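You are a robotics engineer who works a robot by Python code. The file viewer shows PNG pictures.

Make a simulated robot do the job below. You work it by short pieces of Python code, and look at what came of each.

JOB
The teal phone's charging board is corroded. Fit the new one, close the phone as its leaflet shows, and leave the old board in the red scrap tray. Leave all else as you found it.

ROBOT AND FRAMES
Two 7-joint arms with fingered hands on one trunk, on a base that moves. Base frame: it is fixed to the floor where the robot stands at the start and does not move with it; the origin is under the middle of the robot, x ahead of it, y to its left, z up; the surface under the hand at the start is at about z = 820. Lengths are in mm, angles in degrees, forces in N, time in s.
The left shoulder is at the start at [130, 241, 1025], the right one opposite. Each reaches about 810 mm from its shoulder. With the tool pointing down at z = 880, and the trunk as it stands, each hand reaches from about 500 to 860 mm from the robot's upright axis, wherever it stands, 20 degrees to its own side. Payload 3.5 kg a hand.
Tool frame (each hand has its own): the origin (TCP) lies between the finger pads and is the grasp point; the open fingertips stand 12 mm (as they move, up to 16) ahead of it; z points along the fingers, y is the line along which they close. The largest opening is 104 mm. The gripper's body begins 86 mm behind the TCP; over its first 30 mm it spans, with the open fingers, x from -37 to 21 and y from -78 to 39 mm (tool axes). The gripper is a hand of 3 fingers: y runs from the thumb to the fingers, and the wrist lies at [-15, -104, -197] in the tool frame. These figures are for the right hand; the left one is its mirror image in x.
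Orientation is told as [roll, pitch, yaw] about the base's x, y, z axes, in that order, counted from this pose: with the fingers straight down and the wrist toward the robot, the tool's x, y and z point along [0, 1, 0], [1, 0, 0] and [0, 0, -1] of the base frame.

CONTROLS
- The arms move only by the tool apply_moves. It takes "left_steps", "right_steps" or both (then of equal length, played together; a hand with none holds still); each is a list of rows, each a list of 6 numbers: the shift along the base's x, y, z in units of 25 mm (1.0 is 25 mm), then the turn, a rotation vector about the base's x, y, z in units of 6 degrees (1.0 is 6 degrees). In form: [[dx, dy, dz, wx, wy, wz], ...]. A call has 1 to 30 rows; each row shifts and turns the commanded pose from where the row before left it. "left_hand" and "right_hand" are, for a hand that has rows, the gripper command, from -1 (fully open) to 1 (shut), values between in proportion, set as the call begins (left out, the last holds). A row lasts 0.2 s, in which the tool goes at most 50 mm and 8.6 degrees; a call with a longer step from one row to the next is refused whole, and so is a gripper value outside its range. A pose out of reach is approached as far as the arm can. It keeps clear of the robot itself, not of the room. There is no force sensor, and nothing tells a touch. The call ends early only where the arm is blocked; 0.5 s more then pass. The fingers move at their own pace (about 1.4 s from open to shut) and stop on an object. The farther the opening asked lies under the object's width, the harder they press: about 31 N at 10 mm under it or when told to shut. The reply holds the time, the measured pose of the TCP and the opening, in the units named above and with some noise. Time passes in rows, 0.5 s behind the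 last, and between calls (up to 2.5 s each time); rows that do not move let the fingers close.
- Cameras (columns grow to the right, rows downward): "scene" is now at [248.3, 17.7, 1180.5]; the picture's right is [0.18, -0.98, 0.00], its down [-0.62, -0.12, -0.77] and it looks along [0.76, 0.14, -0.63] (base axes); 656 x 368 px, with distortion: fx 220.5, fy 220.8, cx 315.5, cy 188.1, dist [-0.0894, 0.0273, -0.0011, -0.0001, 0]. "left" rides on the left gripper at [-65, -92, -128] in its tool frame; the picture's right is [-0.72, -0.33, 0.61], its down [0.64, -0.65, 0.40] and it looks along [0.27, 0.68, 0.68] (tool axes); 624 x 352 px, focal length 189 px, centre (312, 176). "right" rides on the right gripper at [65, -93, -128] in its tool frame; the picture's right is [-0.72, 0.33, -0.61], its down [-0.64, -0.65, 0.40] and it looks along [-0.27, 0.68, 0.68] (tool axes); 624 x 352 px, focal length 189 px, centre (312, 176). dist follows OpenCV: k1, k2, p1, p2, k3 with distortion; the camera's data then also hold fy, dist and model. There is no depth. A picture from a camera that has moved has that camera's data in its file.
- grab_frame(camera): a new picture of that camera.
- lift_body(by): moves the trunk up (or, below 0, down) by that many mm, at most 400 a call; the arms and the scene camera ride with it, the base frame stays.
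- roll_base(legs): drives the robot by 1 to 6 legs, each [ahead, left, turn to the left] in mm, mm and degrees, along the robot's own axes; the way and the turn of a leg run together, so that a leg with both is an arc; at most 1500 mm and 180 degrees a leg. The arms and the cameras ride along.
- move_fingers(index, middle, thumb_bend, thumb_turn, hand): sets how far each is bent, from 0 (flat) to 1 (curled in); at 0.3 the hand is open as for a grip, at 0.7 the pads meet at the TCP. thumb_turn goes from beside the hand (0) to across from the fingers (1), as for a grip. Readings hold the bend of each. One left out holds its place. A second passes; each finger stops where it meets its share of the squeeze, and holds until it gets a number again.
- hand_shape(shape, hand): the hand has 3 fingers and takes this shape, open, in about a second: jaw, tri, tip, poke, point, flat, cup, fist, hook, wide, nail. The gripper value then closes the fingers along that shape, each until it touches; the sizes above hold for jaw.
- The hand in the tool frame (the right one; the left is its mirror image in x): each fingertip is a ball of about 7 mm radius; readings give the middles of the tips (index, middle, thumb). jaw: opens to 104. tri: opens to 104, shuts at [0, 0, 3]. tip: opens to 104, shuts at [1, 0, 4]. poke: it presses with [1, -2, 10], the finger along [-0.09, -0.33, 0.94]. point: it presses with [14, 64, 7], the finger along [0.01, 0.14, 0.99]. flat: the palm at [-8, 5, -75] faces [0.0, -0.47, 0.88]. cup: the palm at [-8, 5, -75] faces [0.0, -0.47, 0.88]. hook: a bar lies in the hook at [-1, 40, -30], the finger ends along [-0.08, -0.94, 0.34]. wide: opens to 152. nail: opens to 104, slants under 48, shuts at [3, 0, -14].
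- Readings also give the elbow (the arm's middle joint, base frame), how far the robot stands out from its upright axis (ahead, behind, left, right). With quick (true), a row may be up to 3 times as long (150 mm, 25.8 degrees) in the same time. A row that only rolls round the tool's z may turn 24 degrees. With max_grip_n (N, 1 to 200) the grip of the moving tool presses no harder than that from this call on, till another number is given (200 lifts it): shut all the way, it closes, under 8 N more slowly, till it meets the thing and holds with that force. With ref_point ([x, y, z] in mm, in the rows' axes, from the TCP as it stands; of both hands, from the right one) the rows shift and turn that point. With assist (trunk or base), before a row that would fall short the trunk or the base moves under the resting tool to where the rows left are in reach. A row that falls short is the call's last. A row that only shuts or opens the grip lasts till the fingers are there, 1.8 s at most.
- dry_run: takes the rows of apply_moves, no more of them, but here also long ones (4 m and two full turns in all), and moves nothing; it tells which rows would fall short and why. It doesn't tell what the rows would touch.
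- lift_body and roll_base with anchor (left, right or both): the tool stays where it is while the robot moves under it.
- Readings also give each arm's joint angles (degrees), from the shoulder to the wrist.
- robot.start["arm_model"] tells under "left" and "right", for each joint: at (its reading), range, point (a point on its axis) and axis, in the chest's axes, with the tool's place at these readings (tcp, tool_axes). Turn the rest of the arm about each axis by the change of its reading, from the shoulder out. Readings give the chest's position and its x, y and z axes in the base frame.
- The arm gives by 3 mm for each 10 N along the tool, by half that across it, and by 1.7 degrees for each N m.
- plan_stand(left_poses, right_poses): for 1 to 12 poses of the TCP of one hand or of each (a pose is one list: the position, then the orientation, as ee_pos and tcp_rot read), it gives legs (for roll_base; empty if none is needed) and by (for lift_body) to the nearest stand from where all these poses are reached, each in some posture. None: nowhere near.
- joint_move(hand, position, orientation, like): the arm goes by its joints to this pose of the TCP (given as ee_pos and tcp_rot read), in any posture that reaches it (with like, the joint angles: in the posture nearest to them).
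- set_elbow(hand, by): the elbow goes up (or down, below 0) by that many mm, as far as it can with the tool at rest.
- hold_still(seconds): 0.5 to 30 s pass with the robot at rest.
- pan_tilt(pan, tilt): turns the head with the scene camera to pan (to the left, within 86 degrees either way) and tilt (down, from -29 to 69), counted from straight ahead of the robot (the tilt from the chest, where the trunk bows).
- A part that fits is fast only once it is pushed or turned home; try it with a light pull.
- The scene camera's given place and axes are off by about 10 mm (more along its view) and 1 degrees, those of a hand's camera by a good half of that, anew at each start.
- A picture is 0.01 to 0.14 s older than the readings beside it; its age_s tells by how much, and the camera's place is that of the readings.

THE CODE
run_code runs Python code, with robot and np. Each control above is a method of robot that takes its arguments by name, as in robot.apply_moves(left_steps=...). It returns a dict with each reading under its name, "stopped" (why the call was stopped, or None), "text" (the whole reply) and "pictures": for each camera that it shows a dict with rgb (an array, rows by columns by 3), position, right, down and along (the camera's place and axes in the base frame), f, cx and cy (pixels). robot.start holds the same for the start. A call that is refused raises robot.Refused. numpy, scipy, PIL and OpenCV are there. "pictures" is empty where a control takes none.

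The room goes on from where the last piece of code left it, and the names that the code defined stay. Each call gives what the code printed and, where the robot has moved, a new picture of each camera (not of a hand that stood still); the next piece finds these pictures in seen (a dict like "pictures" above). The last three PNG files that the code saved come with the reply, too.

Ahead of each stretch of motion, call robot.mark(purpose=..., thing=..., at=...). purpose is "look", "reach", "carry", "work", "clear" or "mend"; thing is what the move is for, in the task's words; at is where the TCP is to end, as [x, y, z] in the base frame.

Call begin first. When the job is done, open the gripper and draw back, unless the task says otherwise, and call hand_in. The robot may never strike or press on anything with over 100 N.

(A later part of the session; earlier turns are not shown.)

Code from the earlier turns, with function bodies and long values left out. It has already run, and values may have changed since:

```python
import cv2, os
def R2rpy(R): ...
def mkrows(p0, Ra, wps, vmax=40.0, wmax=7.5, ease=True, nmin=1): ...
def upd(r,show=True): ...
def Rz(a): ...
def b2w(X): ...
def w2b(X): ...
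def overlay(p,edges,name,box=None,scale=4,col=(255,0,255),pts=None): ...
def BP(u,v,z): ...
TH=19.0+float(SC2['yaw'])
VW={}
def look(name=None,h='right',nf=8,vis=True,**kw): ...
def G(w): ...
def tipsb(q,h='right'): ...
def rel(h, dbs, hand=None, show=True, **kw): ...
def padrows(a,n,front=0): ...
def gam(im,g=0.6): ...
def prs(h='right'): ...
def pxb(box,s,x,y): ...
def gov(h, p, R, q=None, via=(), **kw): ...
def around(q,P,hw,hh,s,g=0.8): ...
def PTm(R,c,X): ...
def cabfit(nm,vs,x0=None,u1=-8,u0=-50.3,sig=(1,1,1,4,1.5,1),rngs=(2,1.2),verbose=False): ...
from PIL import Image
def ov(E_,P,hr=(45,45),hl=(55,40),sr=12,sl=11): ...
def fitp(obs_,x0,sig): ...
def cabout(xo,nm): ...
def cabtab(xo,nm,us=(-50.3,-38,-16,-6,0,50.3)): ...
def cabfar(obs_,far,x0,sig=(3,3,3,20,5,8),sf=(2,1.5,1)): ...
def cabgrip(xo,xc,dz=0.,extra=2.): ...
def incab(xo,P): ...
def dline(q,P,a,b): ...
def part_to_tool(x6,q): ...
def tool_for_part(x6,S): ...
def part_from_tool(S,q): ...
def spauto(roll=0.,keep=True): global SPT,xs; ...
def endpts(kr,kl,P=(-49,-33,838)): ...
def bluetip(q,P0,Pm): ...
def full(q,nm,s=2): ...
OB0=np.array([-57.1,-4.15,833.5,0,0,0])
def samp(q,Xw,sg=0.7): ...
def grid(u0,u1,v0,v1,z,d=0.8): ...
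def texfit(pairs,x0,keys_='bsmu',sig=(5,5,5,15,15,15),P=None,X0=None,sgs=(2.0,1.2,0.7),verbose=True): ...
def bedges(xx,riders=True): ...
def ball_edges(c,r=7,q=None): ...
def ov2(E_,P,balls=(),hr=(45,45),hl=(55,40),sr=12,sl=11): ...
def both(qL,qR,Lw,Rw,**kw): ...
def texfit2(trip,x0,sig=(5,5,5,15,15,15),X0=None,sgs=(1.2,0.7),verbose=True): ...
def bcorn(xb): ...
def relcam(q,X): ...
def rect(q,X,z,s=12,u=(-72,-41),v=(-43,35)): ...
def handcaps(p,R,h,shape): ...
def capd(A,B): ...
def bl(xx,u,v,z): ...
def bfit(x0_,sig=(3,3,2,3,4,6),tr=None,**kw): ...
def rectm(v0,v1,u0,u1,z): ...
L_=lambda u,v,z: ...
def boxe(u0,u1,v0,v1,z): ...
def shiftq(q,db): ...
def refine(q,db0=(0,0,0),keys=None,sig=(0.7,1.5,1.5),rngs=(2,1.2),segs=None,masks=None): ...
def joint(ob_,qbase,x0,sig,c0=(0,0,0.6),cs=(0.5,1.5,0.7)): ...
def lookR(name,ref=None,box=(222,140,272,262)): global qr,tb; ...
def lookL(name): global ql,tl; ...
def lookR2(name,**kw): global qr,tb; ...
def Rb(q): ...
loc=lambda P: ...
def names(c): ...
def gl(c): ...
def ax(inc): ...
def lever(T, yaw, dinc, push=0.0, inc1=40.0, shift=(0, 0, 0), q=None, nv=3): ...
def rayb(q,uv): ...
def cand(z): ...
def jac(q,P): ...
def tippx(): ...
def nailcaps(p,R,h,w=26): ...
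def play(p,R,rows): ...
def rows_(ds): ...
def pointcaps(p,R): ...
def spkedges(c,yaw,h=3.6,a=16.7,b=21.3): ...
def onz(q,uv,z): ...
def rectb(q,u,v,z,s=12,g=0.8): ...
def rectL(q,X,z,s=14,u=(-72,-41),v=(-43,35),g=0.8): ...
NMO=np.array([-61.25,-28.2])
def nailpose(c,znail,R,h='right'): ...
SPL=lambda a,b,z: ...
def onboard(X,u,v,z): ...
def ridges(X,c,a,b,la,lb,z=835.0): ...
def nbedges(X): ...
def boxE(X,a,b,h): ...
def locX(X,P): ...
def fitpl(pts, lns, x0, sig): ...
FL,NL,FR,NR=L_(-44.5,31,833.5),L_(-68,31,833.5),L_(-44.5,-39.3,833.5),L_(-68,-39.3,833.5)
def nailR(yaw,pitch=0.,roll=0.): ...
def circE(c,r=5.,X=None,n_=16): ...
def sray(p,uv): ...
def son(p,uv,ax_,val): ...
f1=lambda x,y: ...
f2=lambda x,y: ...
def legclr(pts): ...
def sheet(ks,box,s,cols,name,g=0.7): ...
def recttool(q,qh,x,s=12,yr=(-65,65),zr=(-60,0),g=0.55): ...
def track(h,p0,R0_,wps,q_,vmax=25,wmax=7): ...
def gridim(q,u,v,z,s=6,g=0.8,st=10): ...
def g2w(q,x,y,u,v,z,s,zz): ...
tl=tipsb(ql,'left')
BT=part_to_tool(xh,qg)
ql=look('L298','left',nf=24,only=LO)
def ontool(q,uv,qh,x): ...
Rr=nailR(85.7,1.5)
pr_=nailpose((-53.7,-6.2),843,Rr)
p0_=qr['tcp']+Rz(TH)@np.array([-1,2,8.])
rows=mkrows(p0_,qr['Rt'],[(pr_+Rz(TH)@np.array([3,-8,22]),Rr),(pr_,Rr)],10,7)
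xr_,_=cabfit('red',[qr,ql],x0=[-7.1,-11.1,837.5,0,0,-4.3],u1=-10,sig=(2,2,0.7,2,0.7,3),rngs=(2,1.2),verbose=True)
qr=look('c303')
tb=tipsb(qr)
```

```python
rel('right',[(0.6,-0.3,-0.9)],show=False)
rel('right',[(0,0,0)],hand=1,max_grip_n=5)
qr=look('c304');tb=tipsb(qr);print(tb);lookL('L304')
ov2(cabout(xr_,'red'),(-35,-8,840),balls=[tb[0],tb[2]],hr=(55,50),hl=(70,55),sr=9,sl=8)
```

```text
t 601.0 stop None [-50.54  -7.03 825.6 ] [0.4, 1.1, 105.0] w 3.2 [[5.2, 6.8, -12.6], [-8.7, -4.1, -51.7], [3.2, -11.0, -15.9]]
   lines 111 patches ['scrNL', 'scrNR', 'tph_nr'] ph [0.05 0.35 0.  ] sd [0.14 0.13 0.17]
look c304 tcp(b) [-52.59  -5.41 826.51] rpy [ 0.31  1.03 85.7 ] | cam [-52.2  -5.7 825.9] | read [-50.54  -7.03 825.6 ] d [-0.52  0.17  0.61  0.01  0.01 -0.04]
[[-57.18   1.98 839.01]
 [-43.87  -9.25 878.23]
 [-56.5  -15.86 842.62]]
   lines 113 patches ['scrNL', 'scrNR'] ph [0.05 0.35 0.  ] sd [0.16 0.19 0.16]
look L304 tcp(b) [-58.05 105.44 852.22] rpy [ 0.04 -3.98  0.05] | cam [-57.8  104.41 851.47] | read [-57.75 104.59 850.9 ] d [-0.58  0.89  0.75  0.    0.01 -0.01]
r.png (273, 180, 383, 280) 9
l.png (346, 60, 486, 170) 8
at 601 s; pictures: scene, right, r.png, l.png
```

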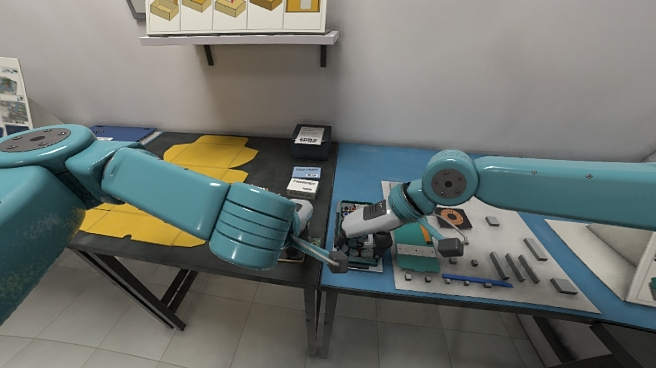

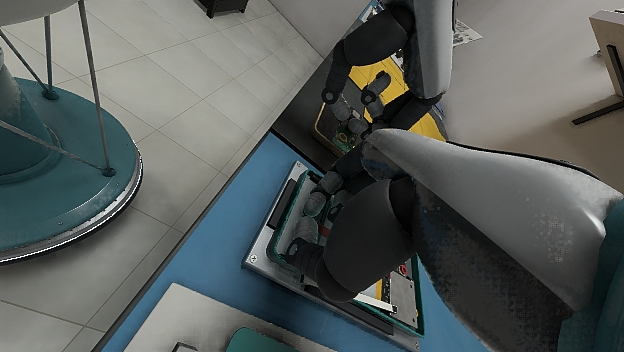

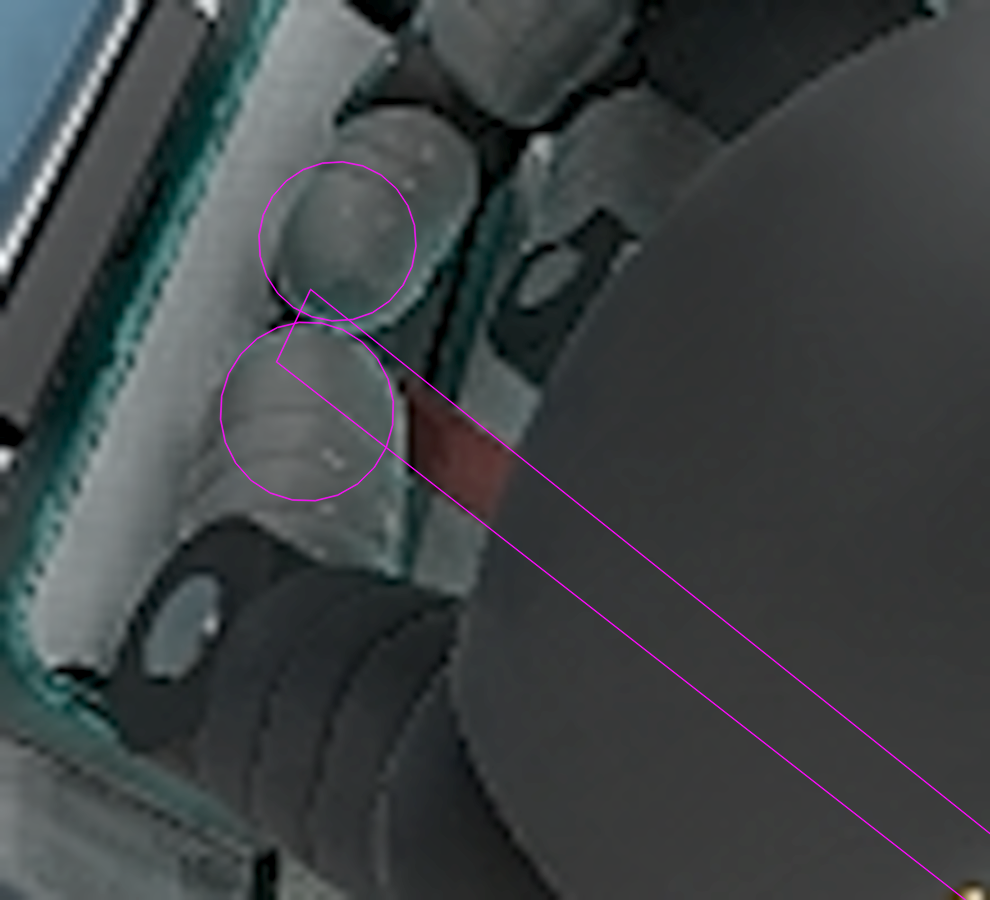

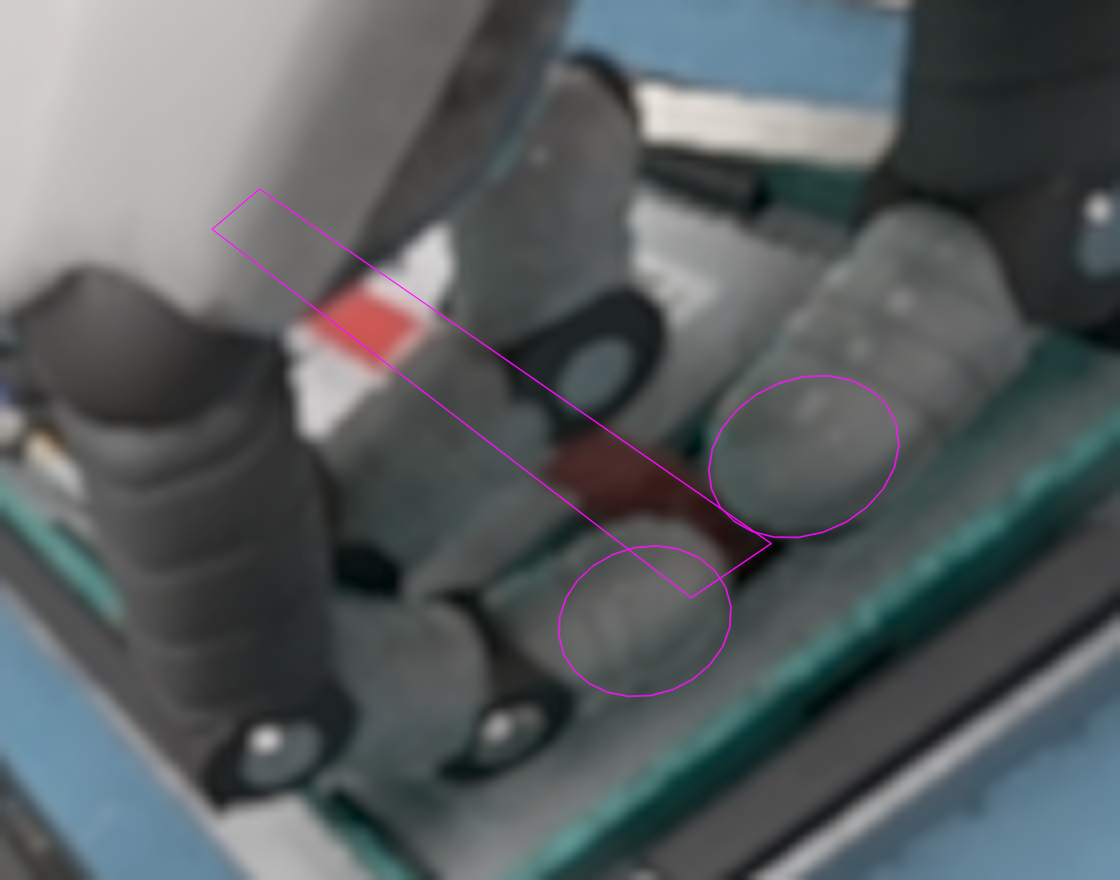

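```python
robot.mark(purpose='carry',thing='red cable',at=[float(v) for v in qr['tcp']+[0,0,15]])
qg2=qr;RT=part_to_tool(xr_,qg2)
rel('right',[(0,0,1.5),(0,0,3),(0,0,5),(0,0,5.5)],max_grip_n=4)
qr=look('c305');tb=tipsb(qr);print(tb);lookL('L305')
x2=part_from_tool(RT,qr);print(x2)
ov2(cabout(x2,'red')+cabout(xr_,'red'),(-20,-8,845),balls=[tb[0],tb[2]],hr=(70,70),hl=(75,62),sr=7,sl=8)
```

```text
t 602.1 stop None [-51.25  -5.41 840.8 ] [0.5, 1.1, 105.0] w 2.0 [[5.2, 6.8, -12.6], [-8.4, -3.7, -56.0], [2.4, -12.7, -14.8]]
   lines 114 patches ['scrNL', 'scrNR', 'tph_nr'] ph [0.05 0.35 0.  ] sd [0.15 0.14 0.16]
look c305 tcp(b) [-52.79  -4.5  841.71] rpy [ 0.43  0.97 85.7 ] | cam [-52.84  -3.99 841.44] | read [-51.25  -5.41 840.8 ] d [ 0.02 -0.4   0.25  0.01  0.   -0.12]
[[-57.35   2.88 854.23]
 [-44.2   -7.91 897.7 ]
 [-56.   -16.74 856.74]]
   lines 114 patches ['scrNL', 'scrNR'] ph [0.05 0.35 0.  ] sd [0.16 0.19 0.16]
look L305 tcp(b) [-58.02 105.41 852.22] rpy [ 0.05 -3.98  0.05] | cam [-57.71 104.4  851.48] | read [-57.75 104.59 851.  ] d [-0.63  0.86  0.75  0.    0.01 -0.01]
[ -7.55  -9.69 852.66   1.49  -0.24  -4.53]
r.png (262, 173, 402, 313) 7
l.png (328, 43, 478, 167) 8
at 602 s; pictures: scene, right, r.png, l.png
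```

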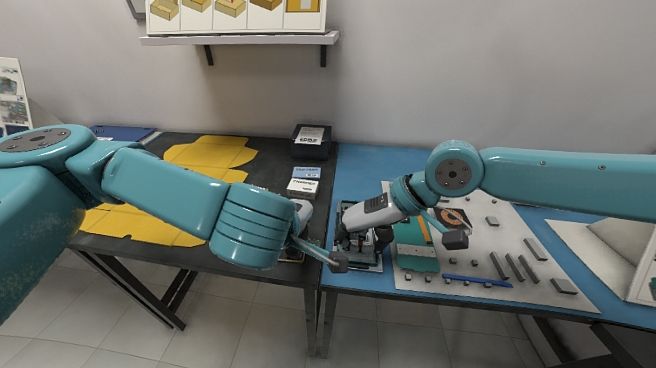

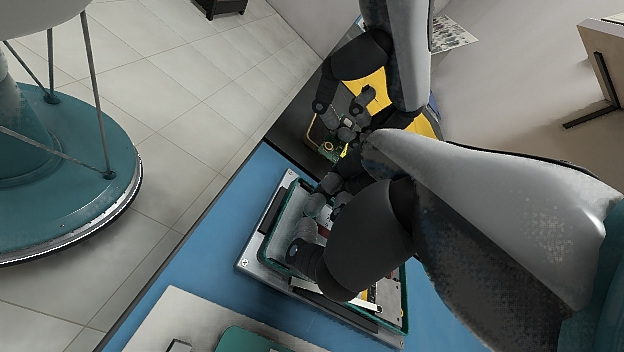

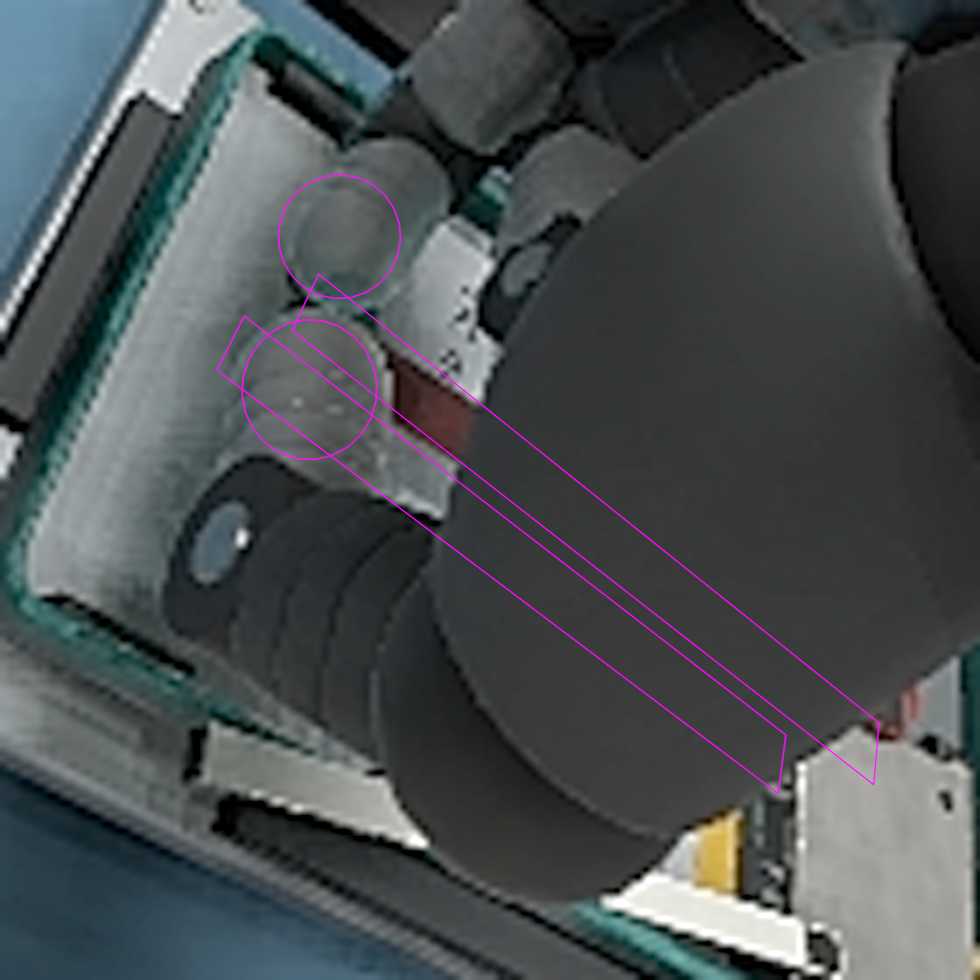

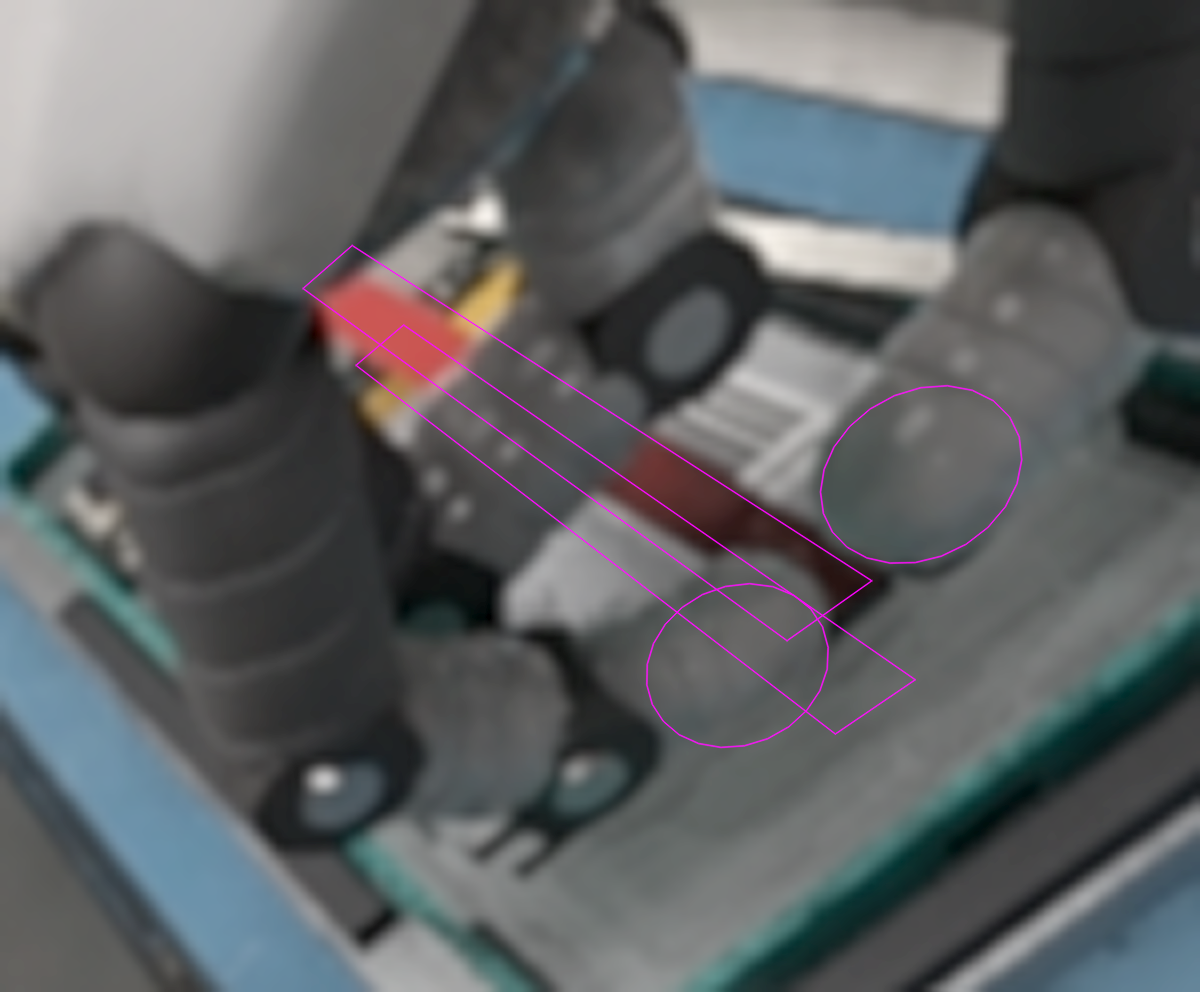

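```python
xt=np.array([-56.8,-4.0,848,0,4,0]);pl_,Rl=tool_for_part(xt,BT);print(w2b(pl_),R2rpy(Rz(-TH)@Rl))
Lw=[(pl_+Rz(TH)@np.array([0,25,5]),Rl),(pl_,Rl)]
Rw=[(qr['tcp']+Rz(TH)@np.array([2,-10,5]),qr['Rt']),(BP(-32,-100,847),qr['Rt'])]
a=mkrows(ql['tcp'],ql['Rt'],Lw,18,7);b=mkrows(qr['tcp'],qr['Rt'],Rw,18,7);print(len(a),len(b));fL=2;nn=max(len(a)+fL,len(b))
print([float(capd(nailcaps(*A_,'left',3),nailcaps(*B_,'right',3))[0]) for A_,B_ in zip(play(ql['tcp'],ql['Rt'],padrows(a,nn,fL)),play(qr['tcp'],qr['Rt'],padrows(b,nn)))])
both(ql,qr,Lw,Rw,vL=18,vR=18,fL=fL,mark=('carry','new charging board','left'))
qr=look('c306',nf=12);tb=tipsb(qr);lookL('L306');print(tl)
xh=part_from_tool(BT,ql);print(xh)
ov2(bedges(xh),xh[:3],balls=[tl[0],tl[2]],hr=(50,45),hl=(55,50),sr=11,sl=10)
```

```text
[-60.94  -1.22 843.49] [-0.13  0.1   1.41]
7 7
[47.5, 54.6, 69.8, 75.2, 72.9, 70.7, 68.6, 58.1, 40.5, 32.6]
t 604.5 stopped None
  left [595.8, 148.0, 842.8] [-0.1, 0.1, 20.6] w 1.7 nail q [109.9, 9.4, -90.1, 114.8, 56.8, -100.5, 105.9]
  right [653.3, 63.3, 847.9] [0.4, 1.1, 105.0] w 2.0 nail q [120.3, 45.9, -103.8, 103.5, 120.4, -54.3, -40.4]
   lines 170 patches ['scrNR'] ph [0.05 0.35 0.  ] sd [0.15 0.16 0.21]
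look c306 tcp(b) [ -33.83 -100.75  848.34] rpy [ 0.38  1.03 85.67] | cam [ -33.66 -101.58  848.67] | read [ -32.06 -101.82  847.9 ] d [-0.48  0.81 -0.29 -0.01  0.04 -0.09]
   lines 125 patches ['scrNR', 'tph_nr'] ph [0.05 0.35 0.  ] sd [0.17 0.18 0.19]
look L306 tcp(b) [-59.32  -1.86 844.61] rpy [-0.18  0.2   1.31] | cam [-58.37  -3.12 843.59] | read [-58.42  -2.9  842.8 ] d [-1.25  0.84  1.03 -0.01 -0.01  0.05]
[[-53.39  -5.28 858.61]
 [-62.44   7.45 901.4 ]
 [-71.73  -3.7  858.96]]
[-55.18  -4.64 849.12  -0.06   4.09  -0.1 ]
r.png (265, 92, 365, 182) 11
l.png (259, 155, 369, 255) 10
at 604 s; pictures: scene, right, left, r.png, l.png
```

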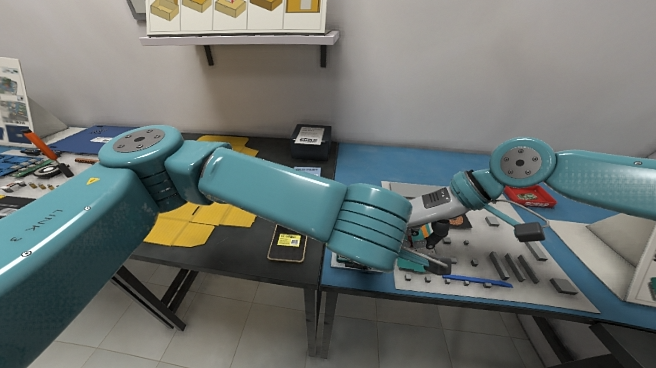

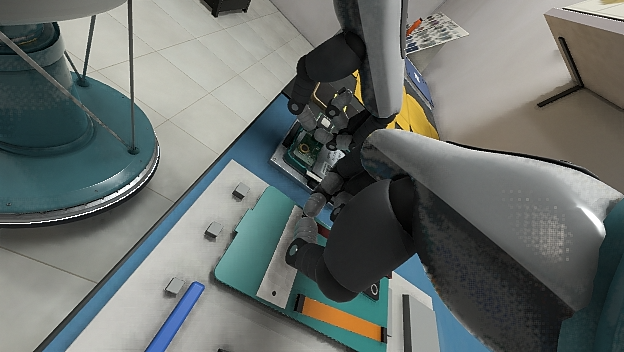

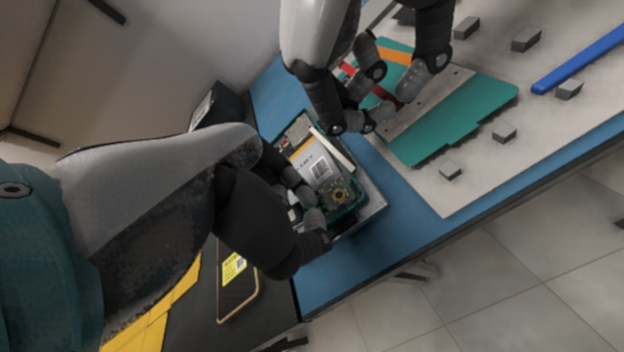

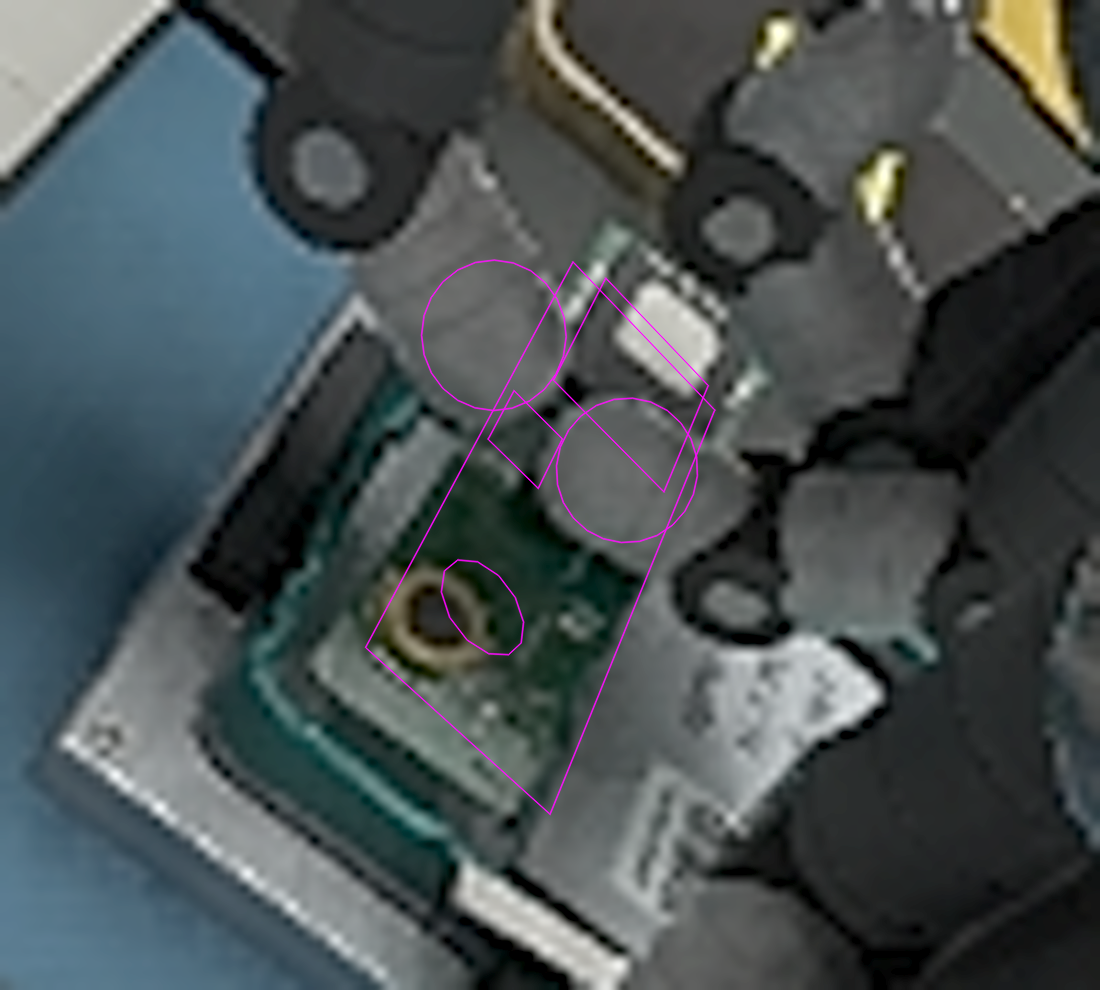

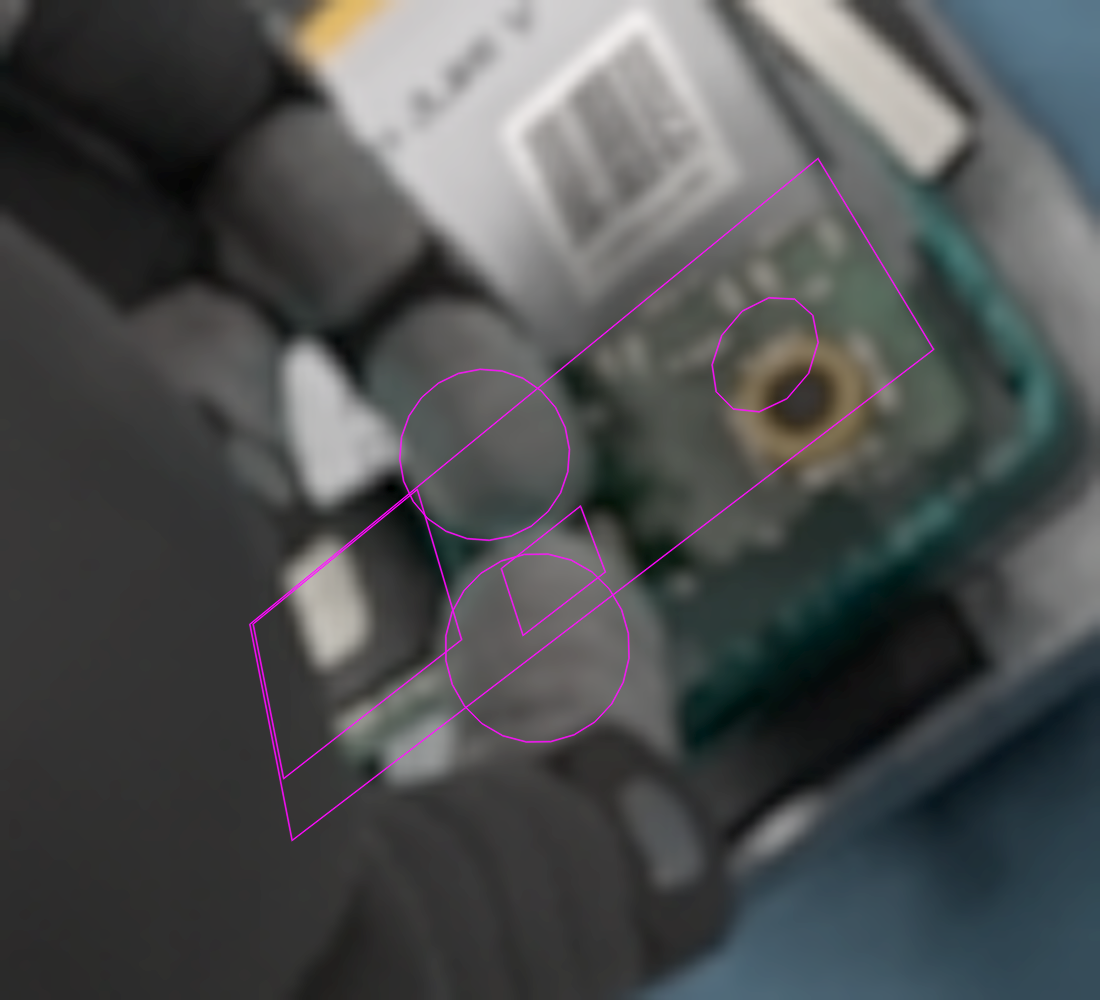

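```python
br=(265,92);bL=(259,155)
MO=np.array([*NMO,837.1])-OB0[:3];SPL=np.array([-56.3+0.3,16.8+2.6,837.1])-OB0[:3]
ob=[(qr,pxb(br,11,435,620),MO),(ql,pxb(bL,10,805,400),MO),(qr,pxb(br,11,308,664),NR),(qr,pxb(br,11,512,818),FR),(qr,pxb(br,11,612,218),NL),(qr,pxb(br,11,668,335),SPL),(ql,pxb(bL,10,975,425),NR)]
xh=fitp(ob,xh+[0,0,0,10,0,0],(2,2,2,10,5,5))
print([bl(xh,*c,833.5).round(1) for c in ((-68,-39.3),(-44.5,-39.3),(-68,31),(-44.5,31))],'usb',bl(xh,-64.5,-4.5,836.7))
ov2(bedges(xh),xh[:3],balls=[],hr=(50,45),hl=(55,50),sr=11,sl=10)
```

```text
fit [-56.23  -3.92 849.96  12.9   -4.48  -2.26] res [-0.1 -0.5 -0.3  0.3 -0.1  0.4 -0.5  0.1 -0.1 -0.1  0.3  0.2 -0.1 -0.6]
[array([-67.8, -37.8, 841.3]), array([-44.4, -38.7, 843.1]), array([-66.4,  30.8, 856.9]), array([-42.9,  29.8, 858.8])] usb [-63.88  -4.67 852.41]
r.png (265, 91, 365, 181) 11
l.png (258, 156, 368, 256) 10
at 604 s; pictures: r.png, l.png
```

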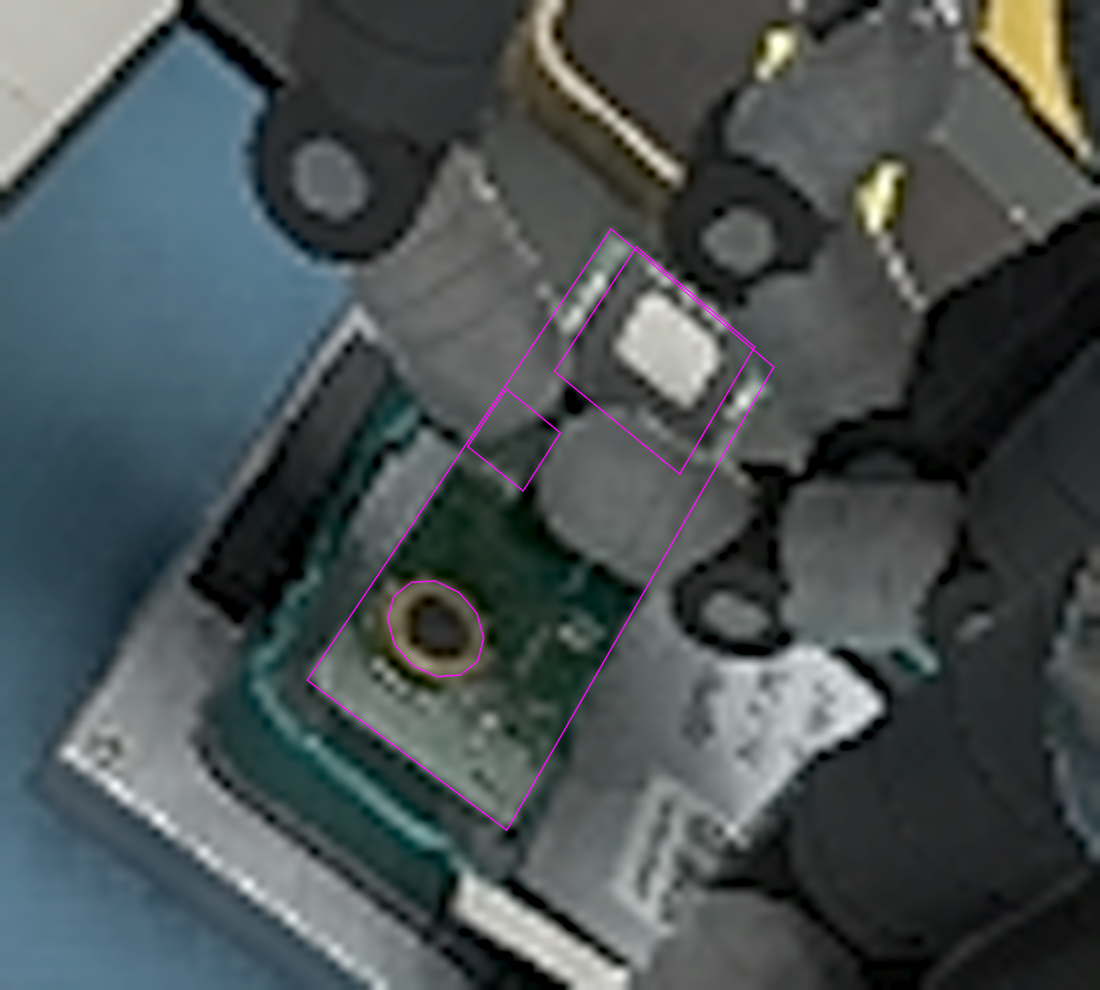

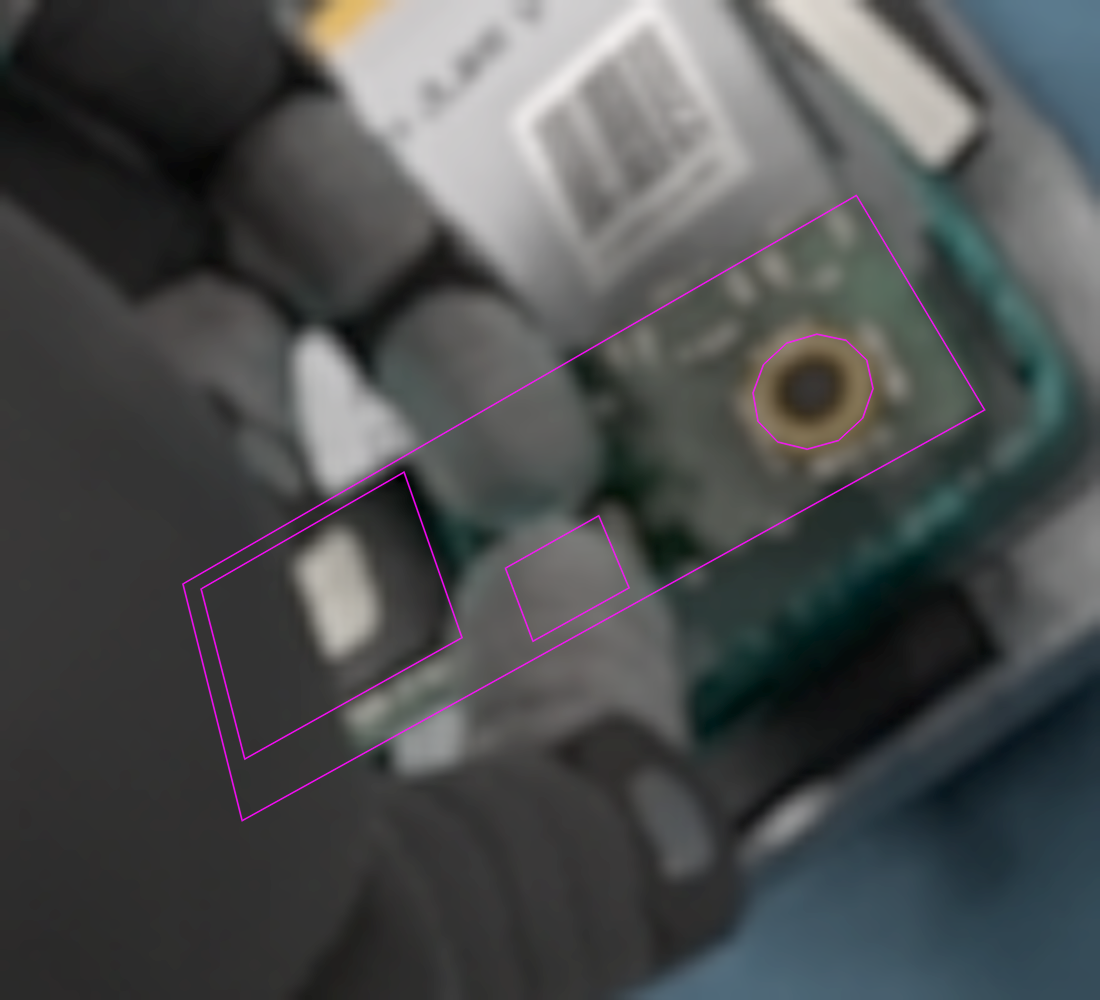

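```python
def bx3(u0,u1,v0,v1,z0,z1):
    P=b2w(np.array([(u,v,z) for z in (z1,z0) for u,v in ((u0,v0),(u1,v0),(u1,v1),(u0,v1))]))
    return [(P[i],P[(i+1)%4]) for i in range(4)]+[(P[4+i],P[4+(i+1)%4]) for i in range(4)]+[(P[i],P[i+4]) for i in range(4)]
ER=bx3(-65.5,-48,-41.7,-39.5,832.3,837.7);EL=bx3(-65.5,-48,31.5,33.7,832.3,837.7)
def tile(items,E_,hw=22,s=14):
    ims=[]
    for k,P_ in items:
        q=VW[k];_,b=around(q,P_,hw,hw,1);im=gam(overlay(q,E_,None,b,s),0.6);im=np.ascontiguousarray(cv2.resize(im,(2*hw*s,2*hw*s)));cv2.putText(im,k,(5,22),0,0.8,(255,255,0),2);ims.append(im)
    return np.hstack(ims)
PR_=(-57,-40,836);PL_=(-57,32,836)
Image.fromarray(np.vstack([tile([('L296',PR_),('L284',PR_),('c305',PR_)],ER),tile([('c265',PL_),('c268',PL_),('c301',PL_)],EL)])).save('a.png')
Image.fromarray(np.vstack([tile([('L296',PR_),('L284',PR_),('c268',PR_)],[]),tile([('c265',PL_),('c268',PL_),('c305',PL_)],[])])).save('b.png')
```

```text
at 604 s; pictures: a.png, b.png
```

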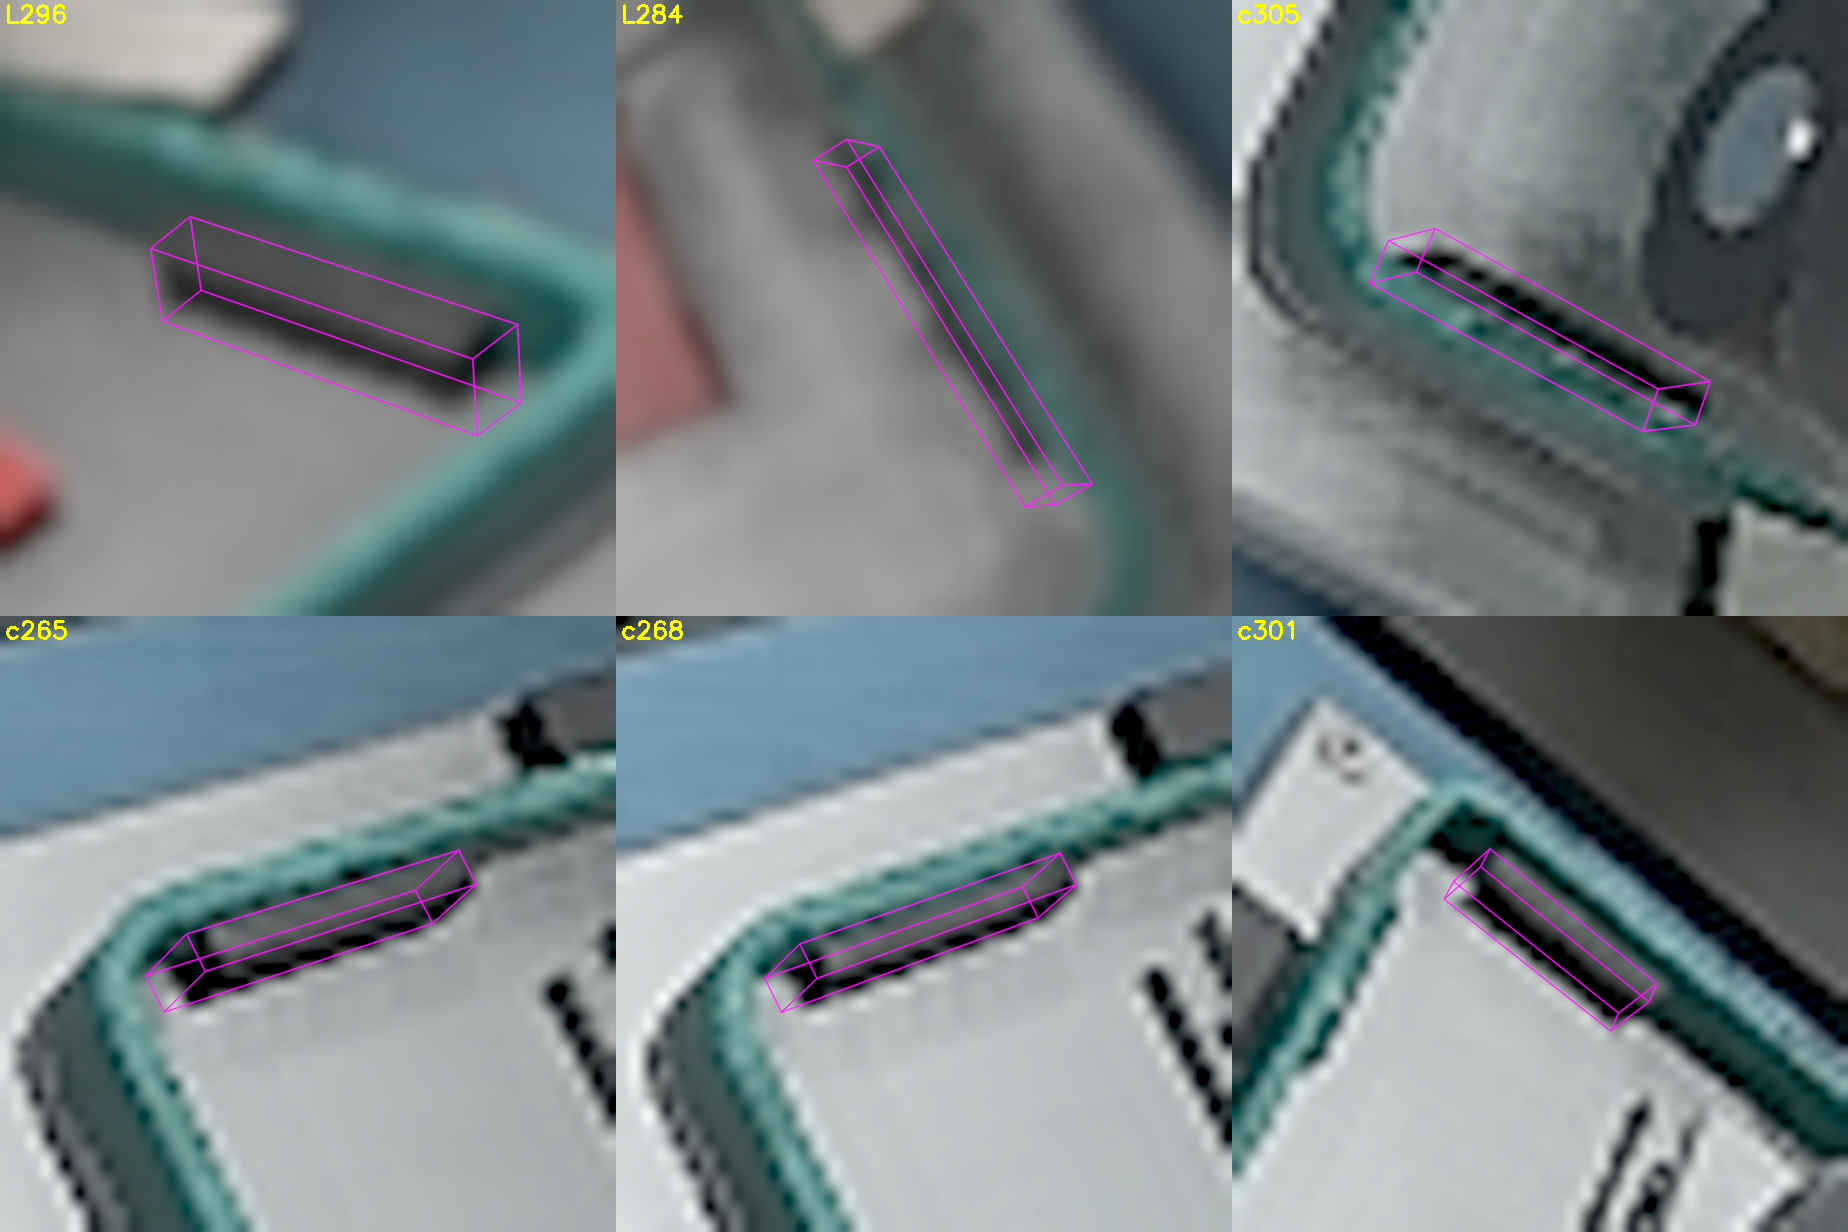

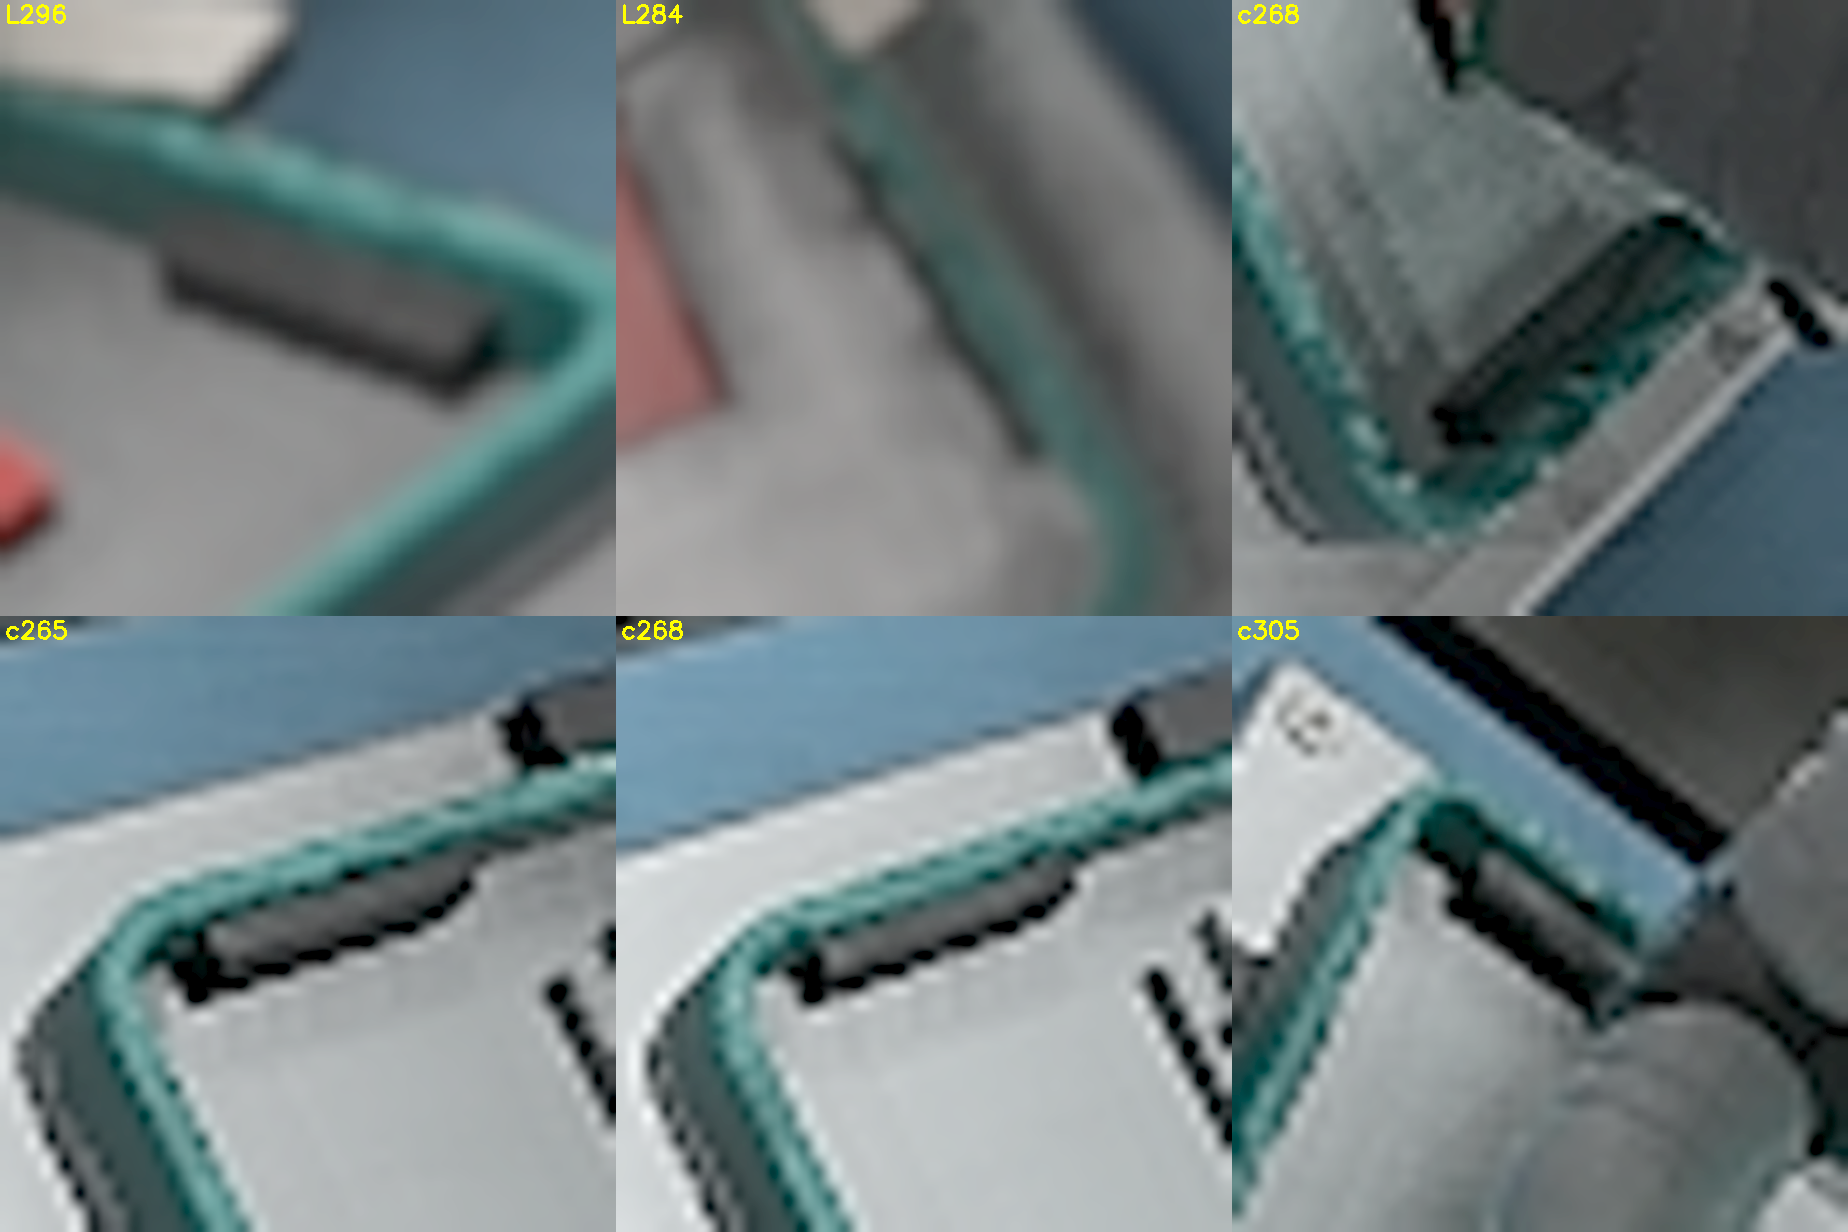

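```python
BT=part_to_tool(xh,ql)
xt=np.array([-56.8,-2.9,843.0,12.9,0,0]);pl_,Rl=tool_for_part(xt,BT);print(w2b(pl_),R2rpy(Rz(-TH)@Rl))
r=gov('left',pl_,Rl,q=ql,via=[(pl_+[0,0,4.5],Rl)],vmax=3,wmax=2.5,mark=('carry','new charging board'))
qr=look('c307',nf=12);tb=tipsb(qr);lookL('L307');print(tl)
xh=part_from_tool(BT,ql);print(xh)
ov2(bedges(xh)+ER,xh[:3]-[0,8,0],balls=[],hr=(45,42),hl=(50,45),sr=12,sl=11)
```

```text
[-60.37  -0.97 837.92] [0.1  4.67 3.58]
t 605.7 [-58.38  -2.17 836.1 ] [-0.1, 4.2, 23.0] w 1.7 [[-3.6, 5.8, -14.0], [9.2, -3.1, -56.8], [-1.6, -12.5, -14.3]] [0.76, 1.0, 0.5, 1.0]
   lines 170 patches ['scrNL', 'scrNR', 'tph_nr'] ph [0.05 0.35 0.  ] sd [0.14 0.15 0.21]
look c307 tcp(b) [ -33.91 -100.56  848.39] rpy [ 0.35  1.01 85.71] | cam [ -33.65 -101.56  848.69] | read [ -32.16 -101.79  847.9 ] d [-0.59  0.88 -0.29  0.    0.03 -0.05]
   lines 123 patches ['scrNR'] ph [0.05 0.35 0.  ] sd [0.13 0.17 0.19]
look L307 tcp(b) [-59.35  -1.15 837.77] rpy [-0.12  4.37  3.72] | cam [-59.63  -0.86 835.9 ] | read [-58.38  -2.17 836.1 ] d [ 0.32 -0.16  1.87 -0.   -0.01 -0.01]
[[-52.28  -4.26 851.3 ]
 [-58.73   8.24 894.62]
 [-70.6   -3.45 852.99]]
[-55.8   -3.05 842.88  12.69  -0.31   0.16]
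r.png (264, 101, 354, 185) 12
l.png (270, 156, 370, 246) 11
at 606 s; pictures: scene, left, r.png, l.png
```

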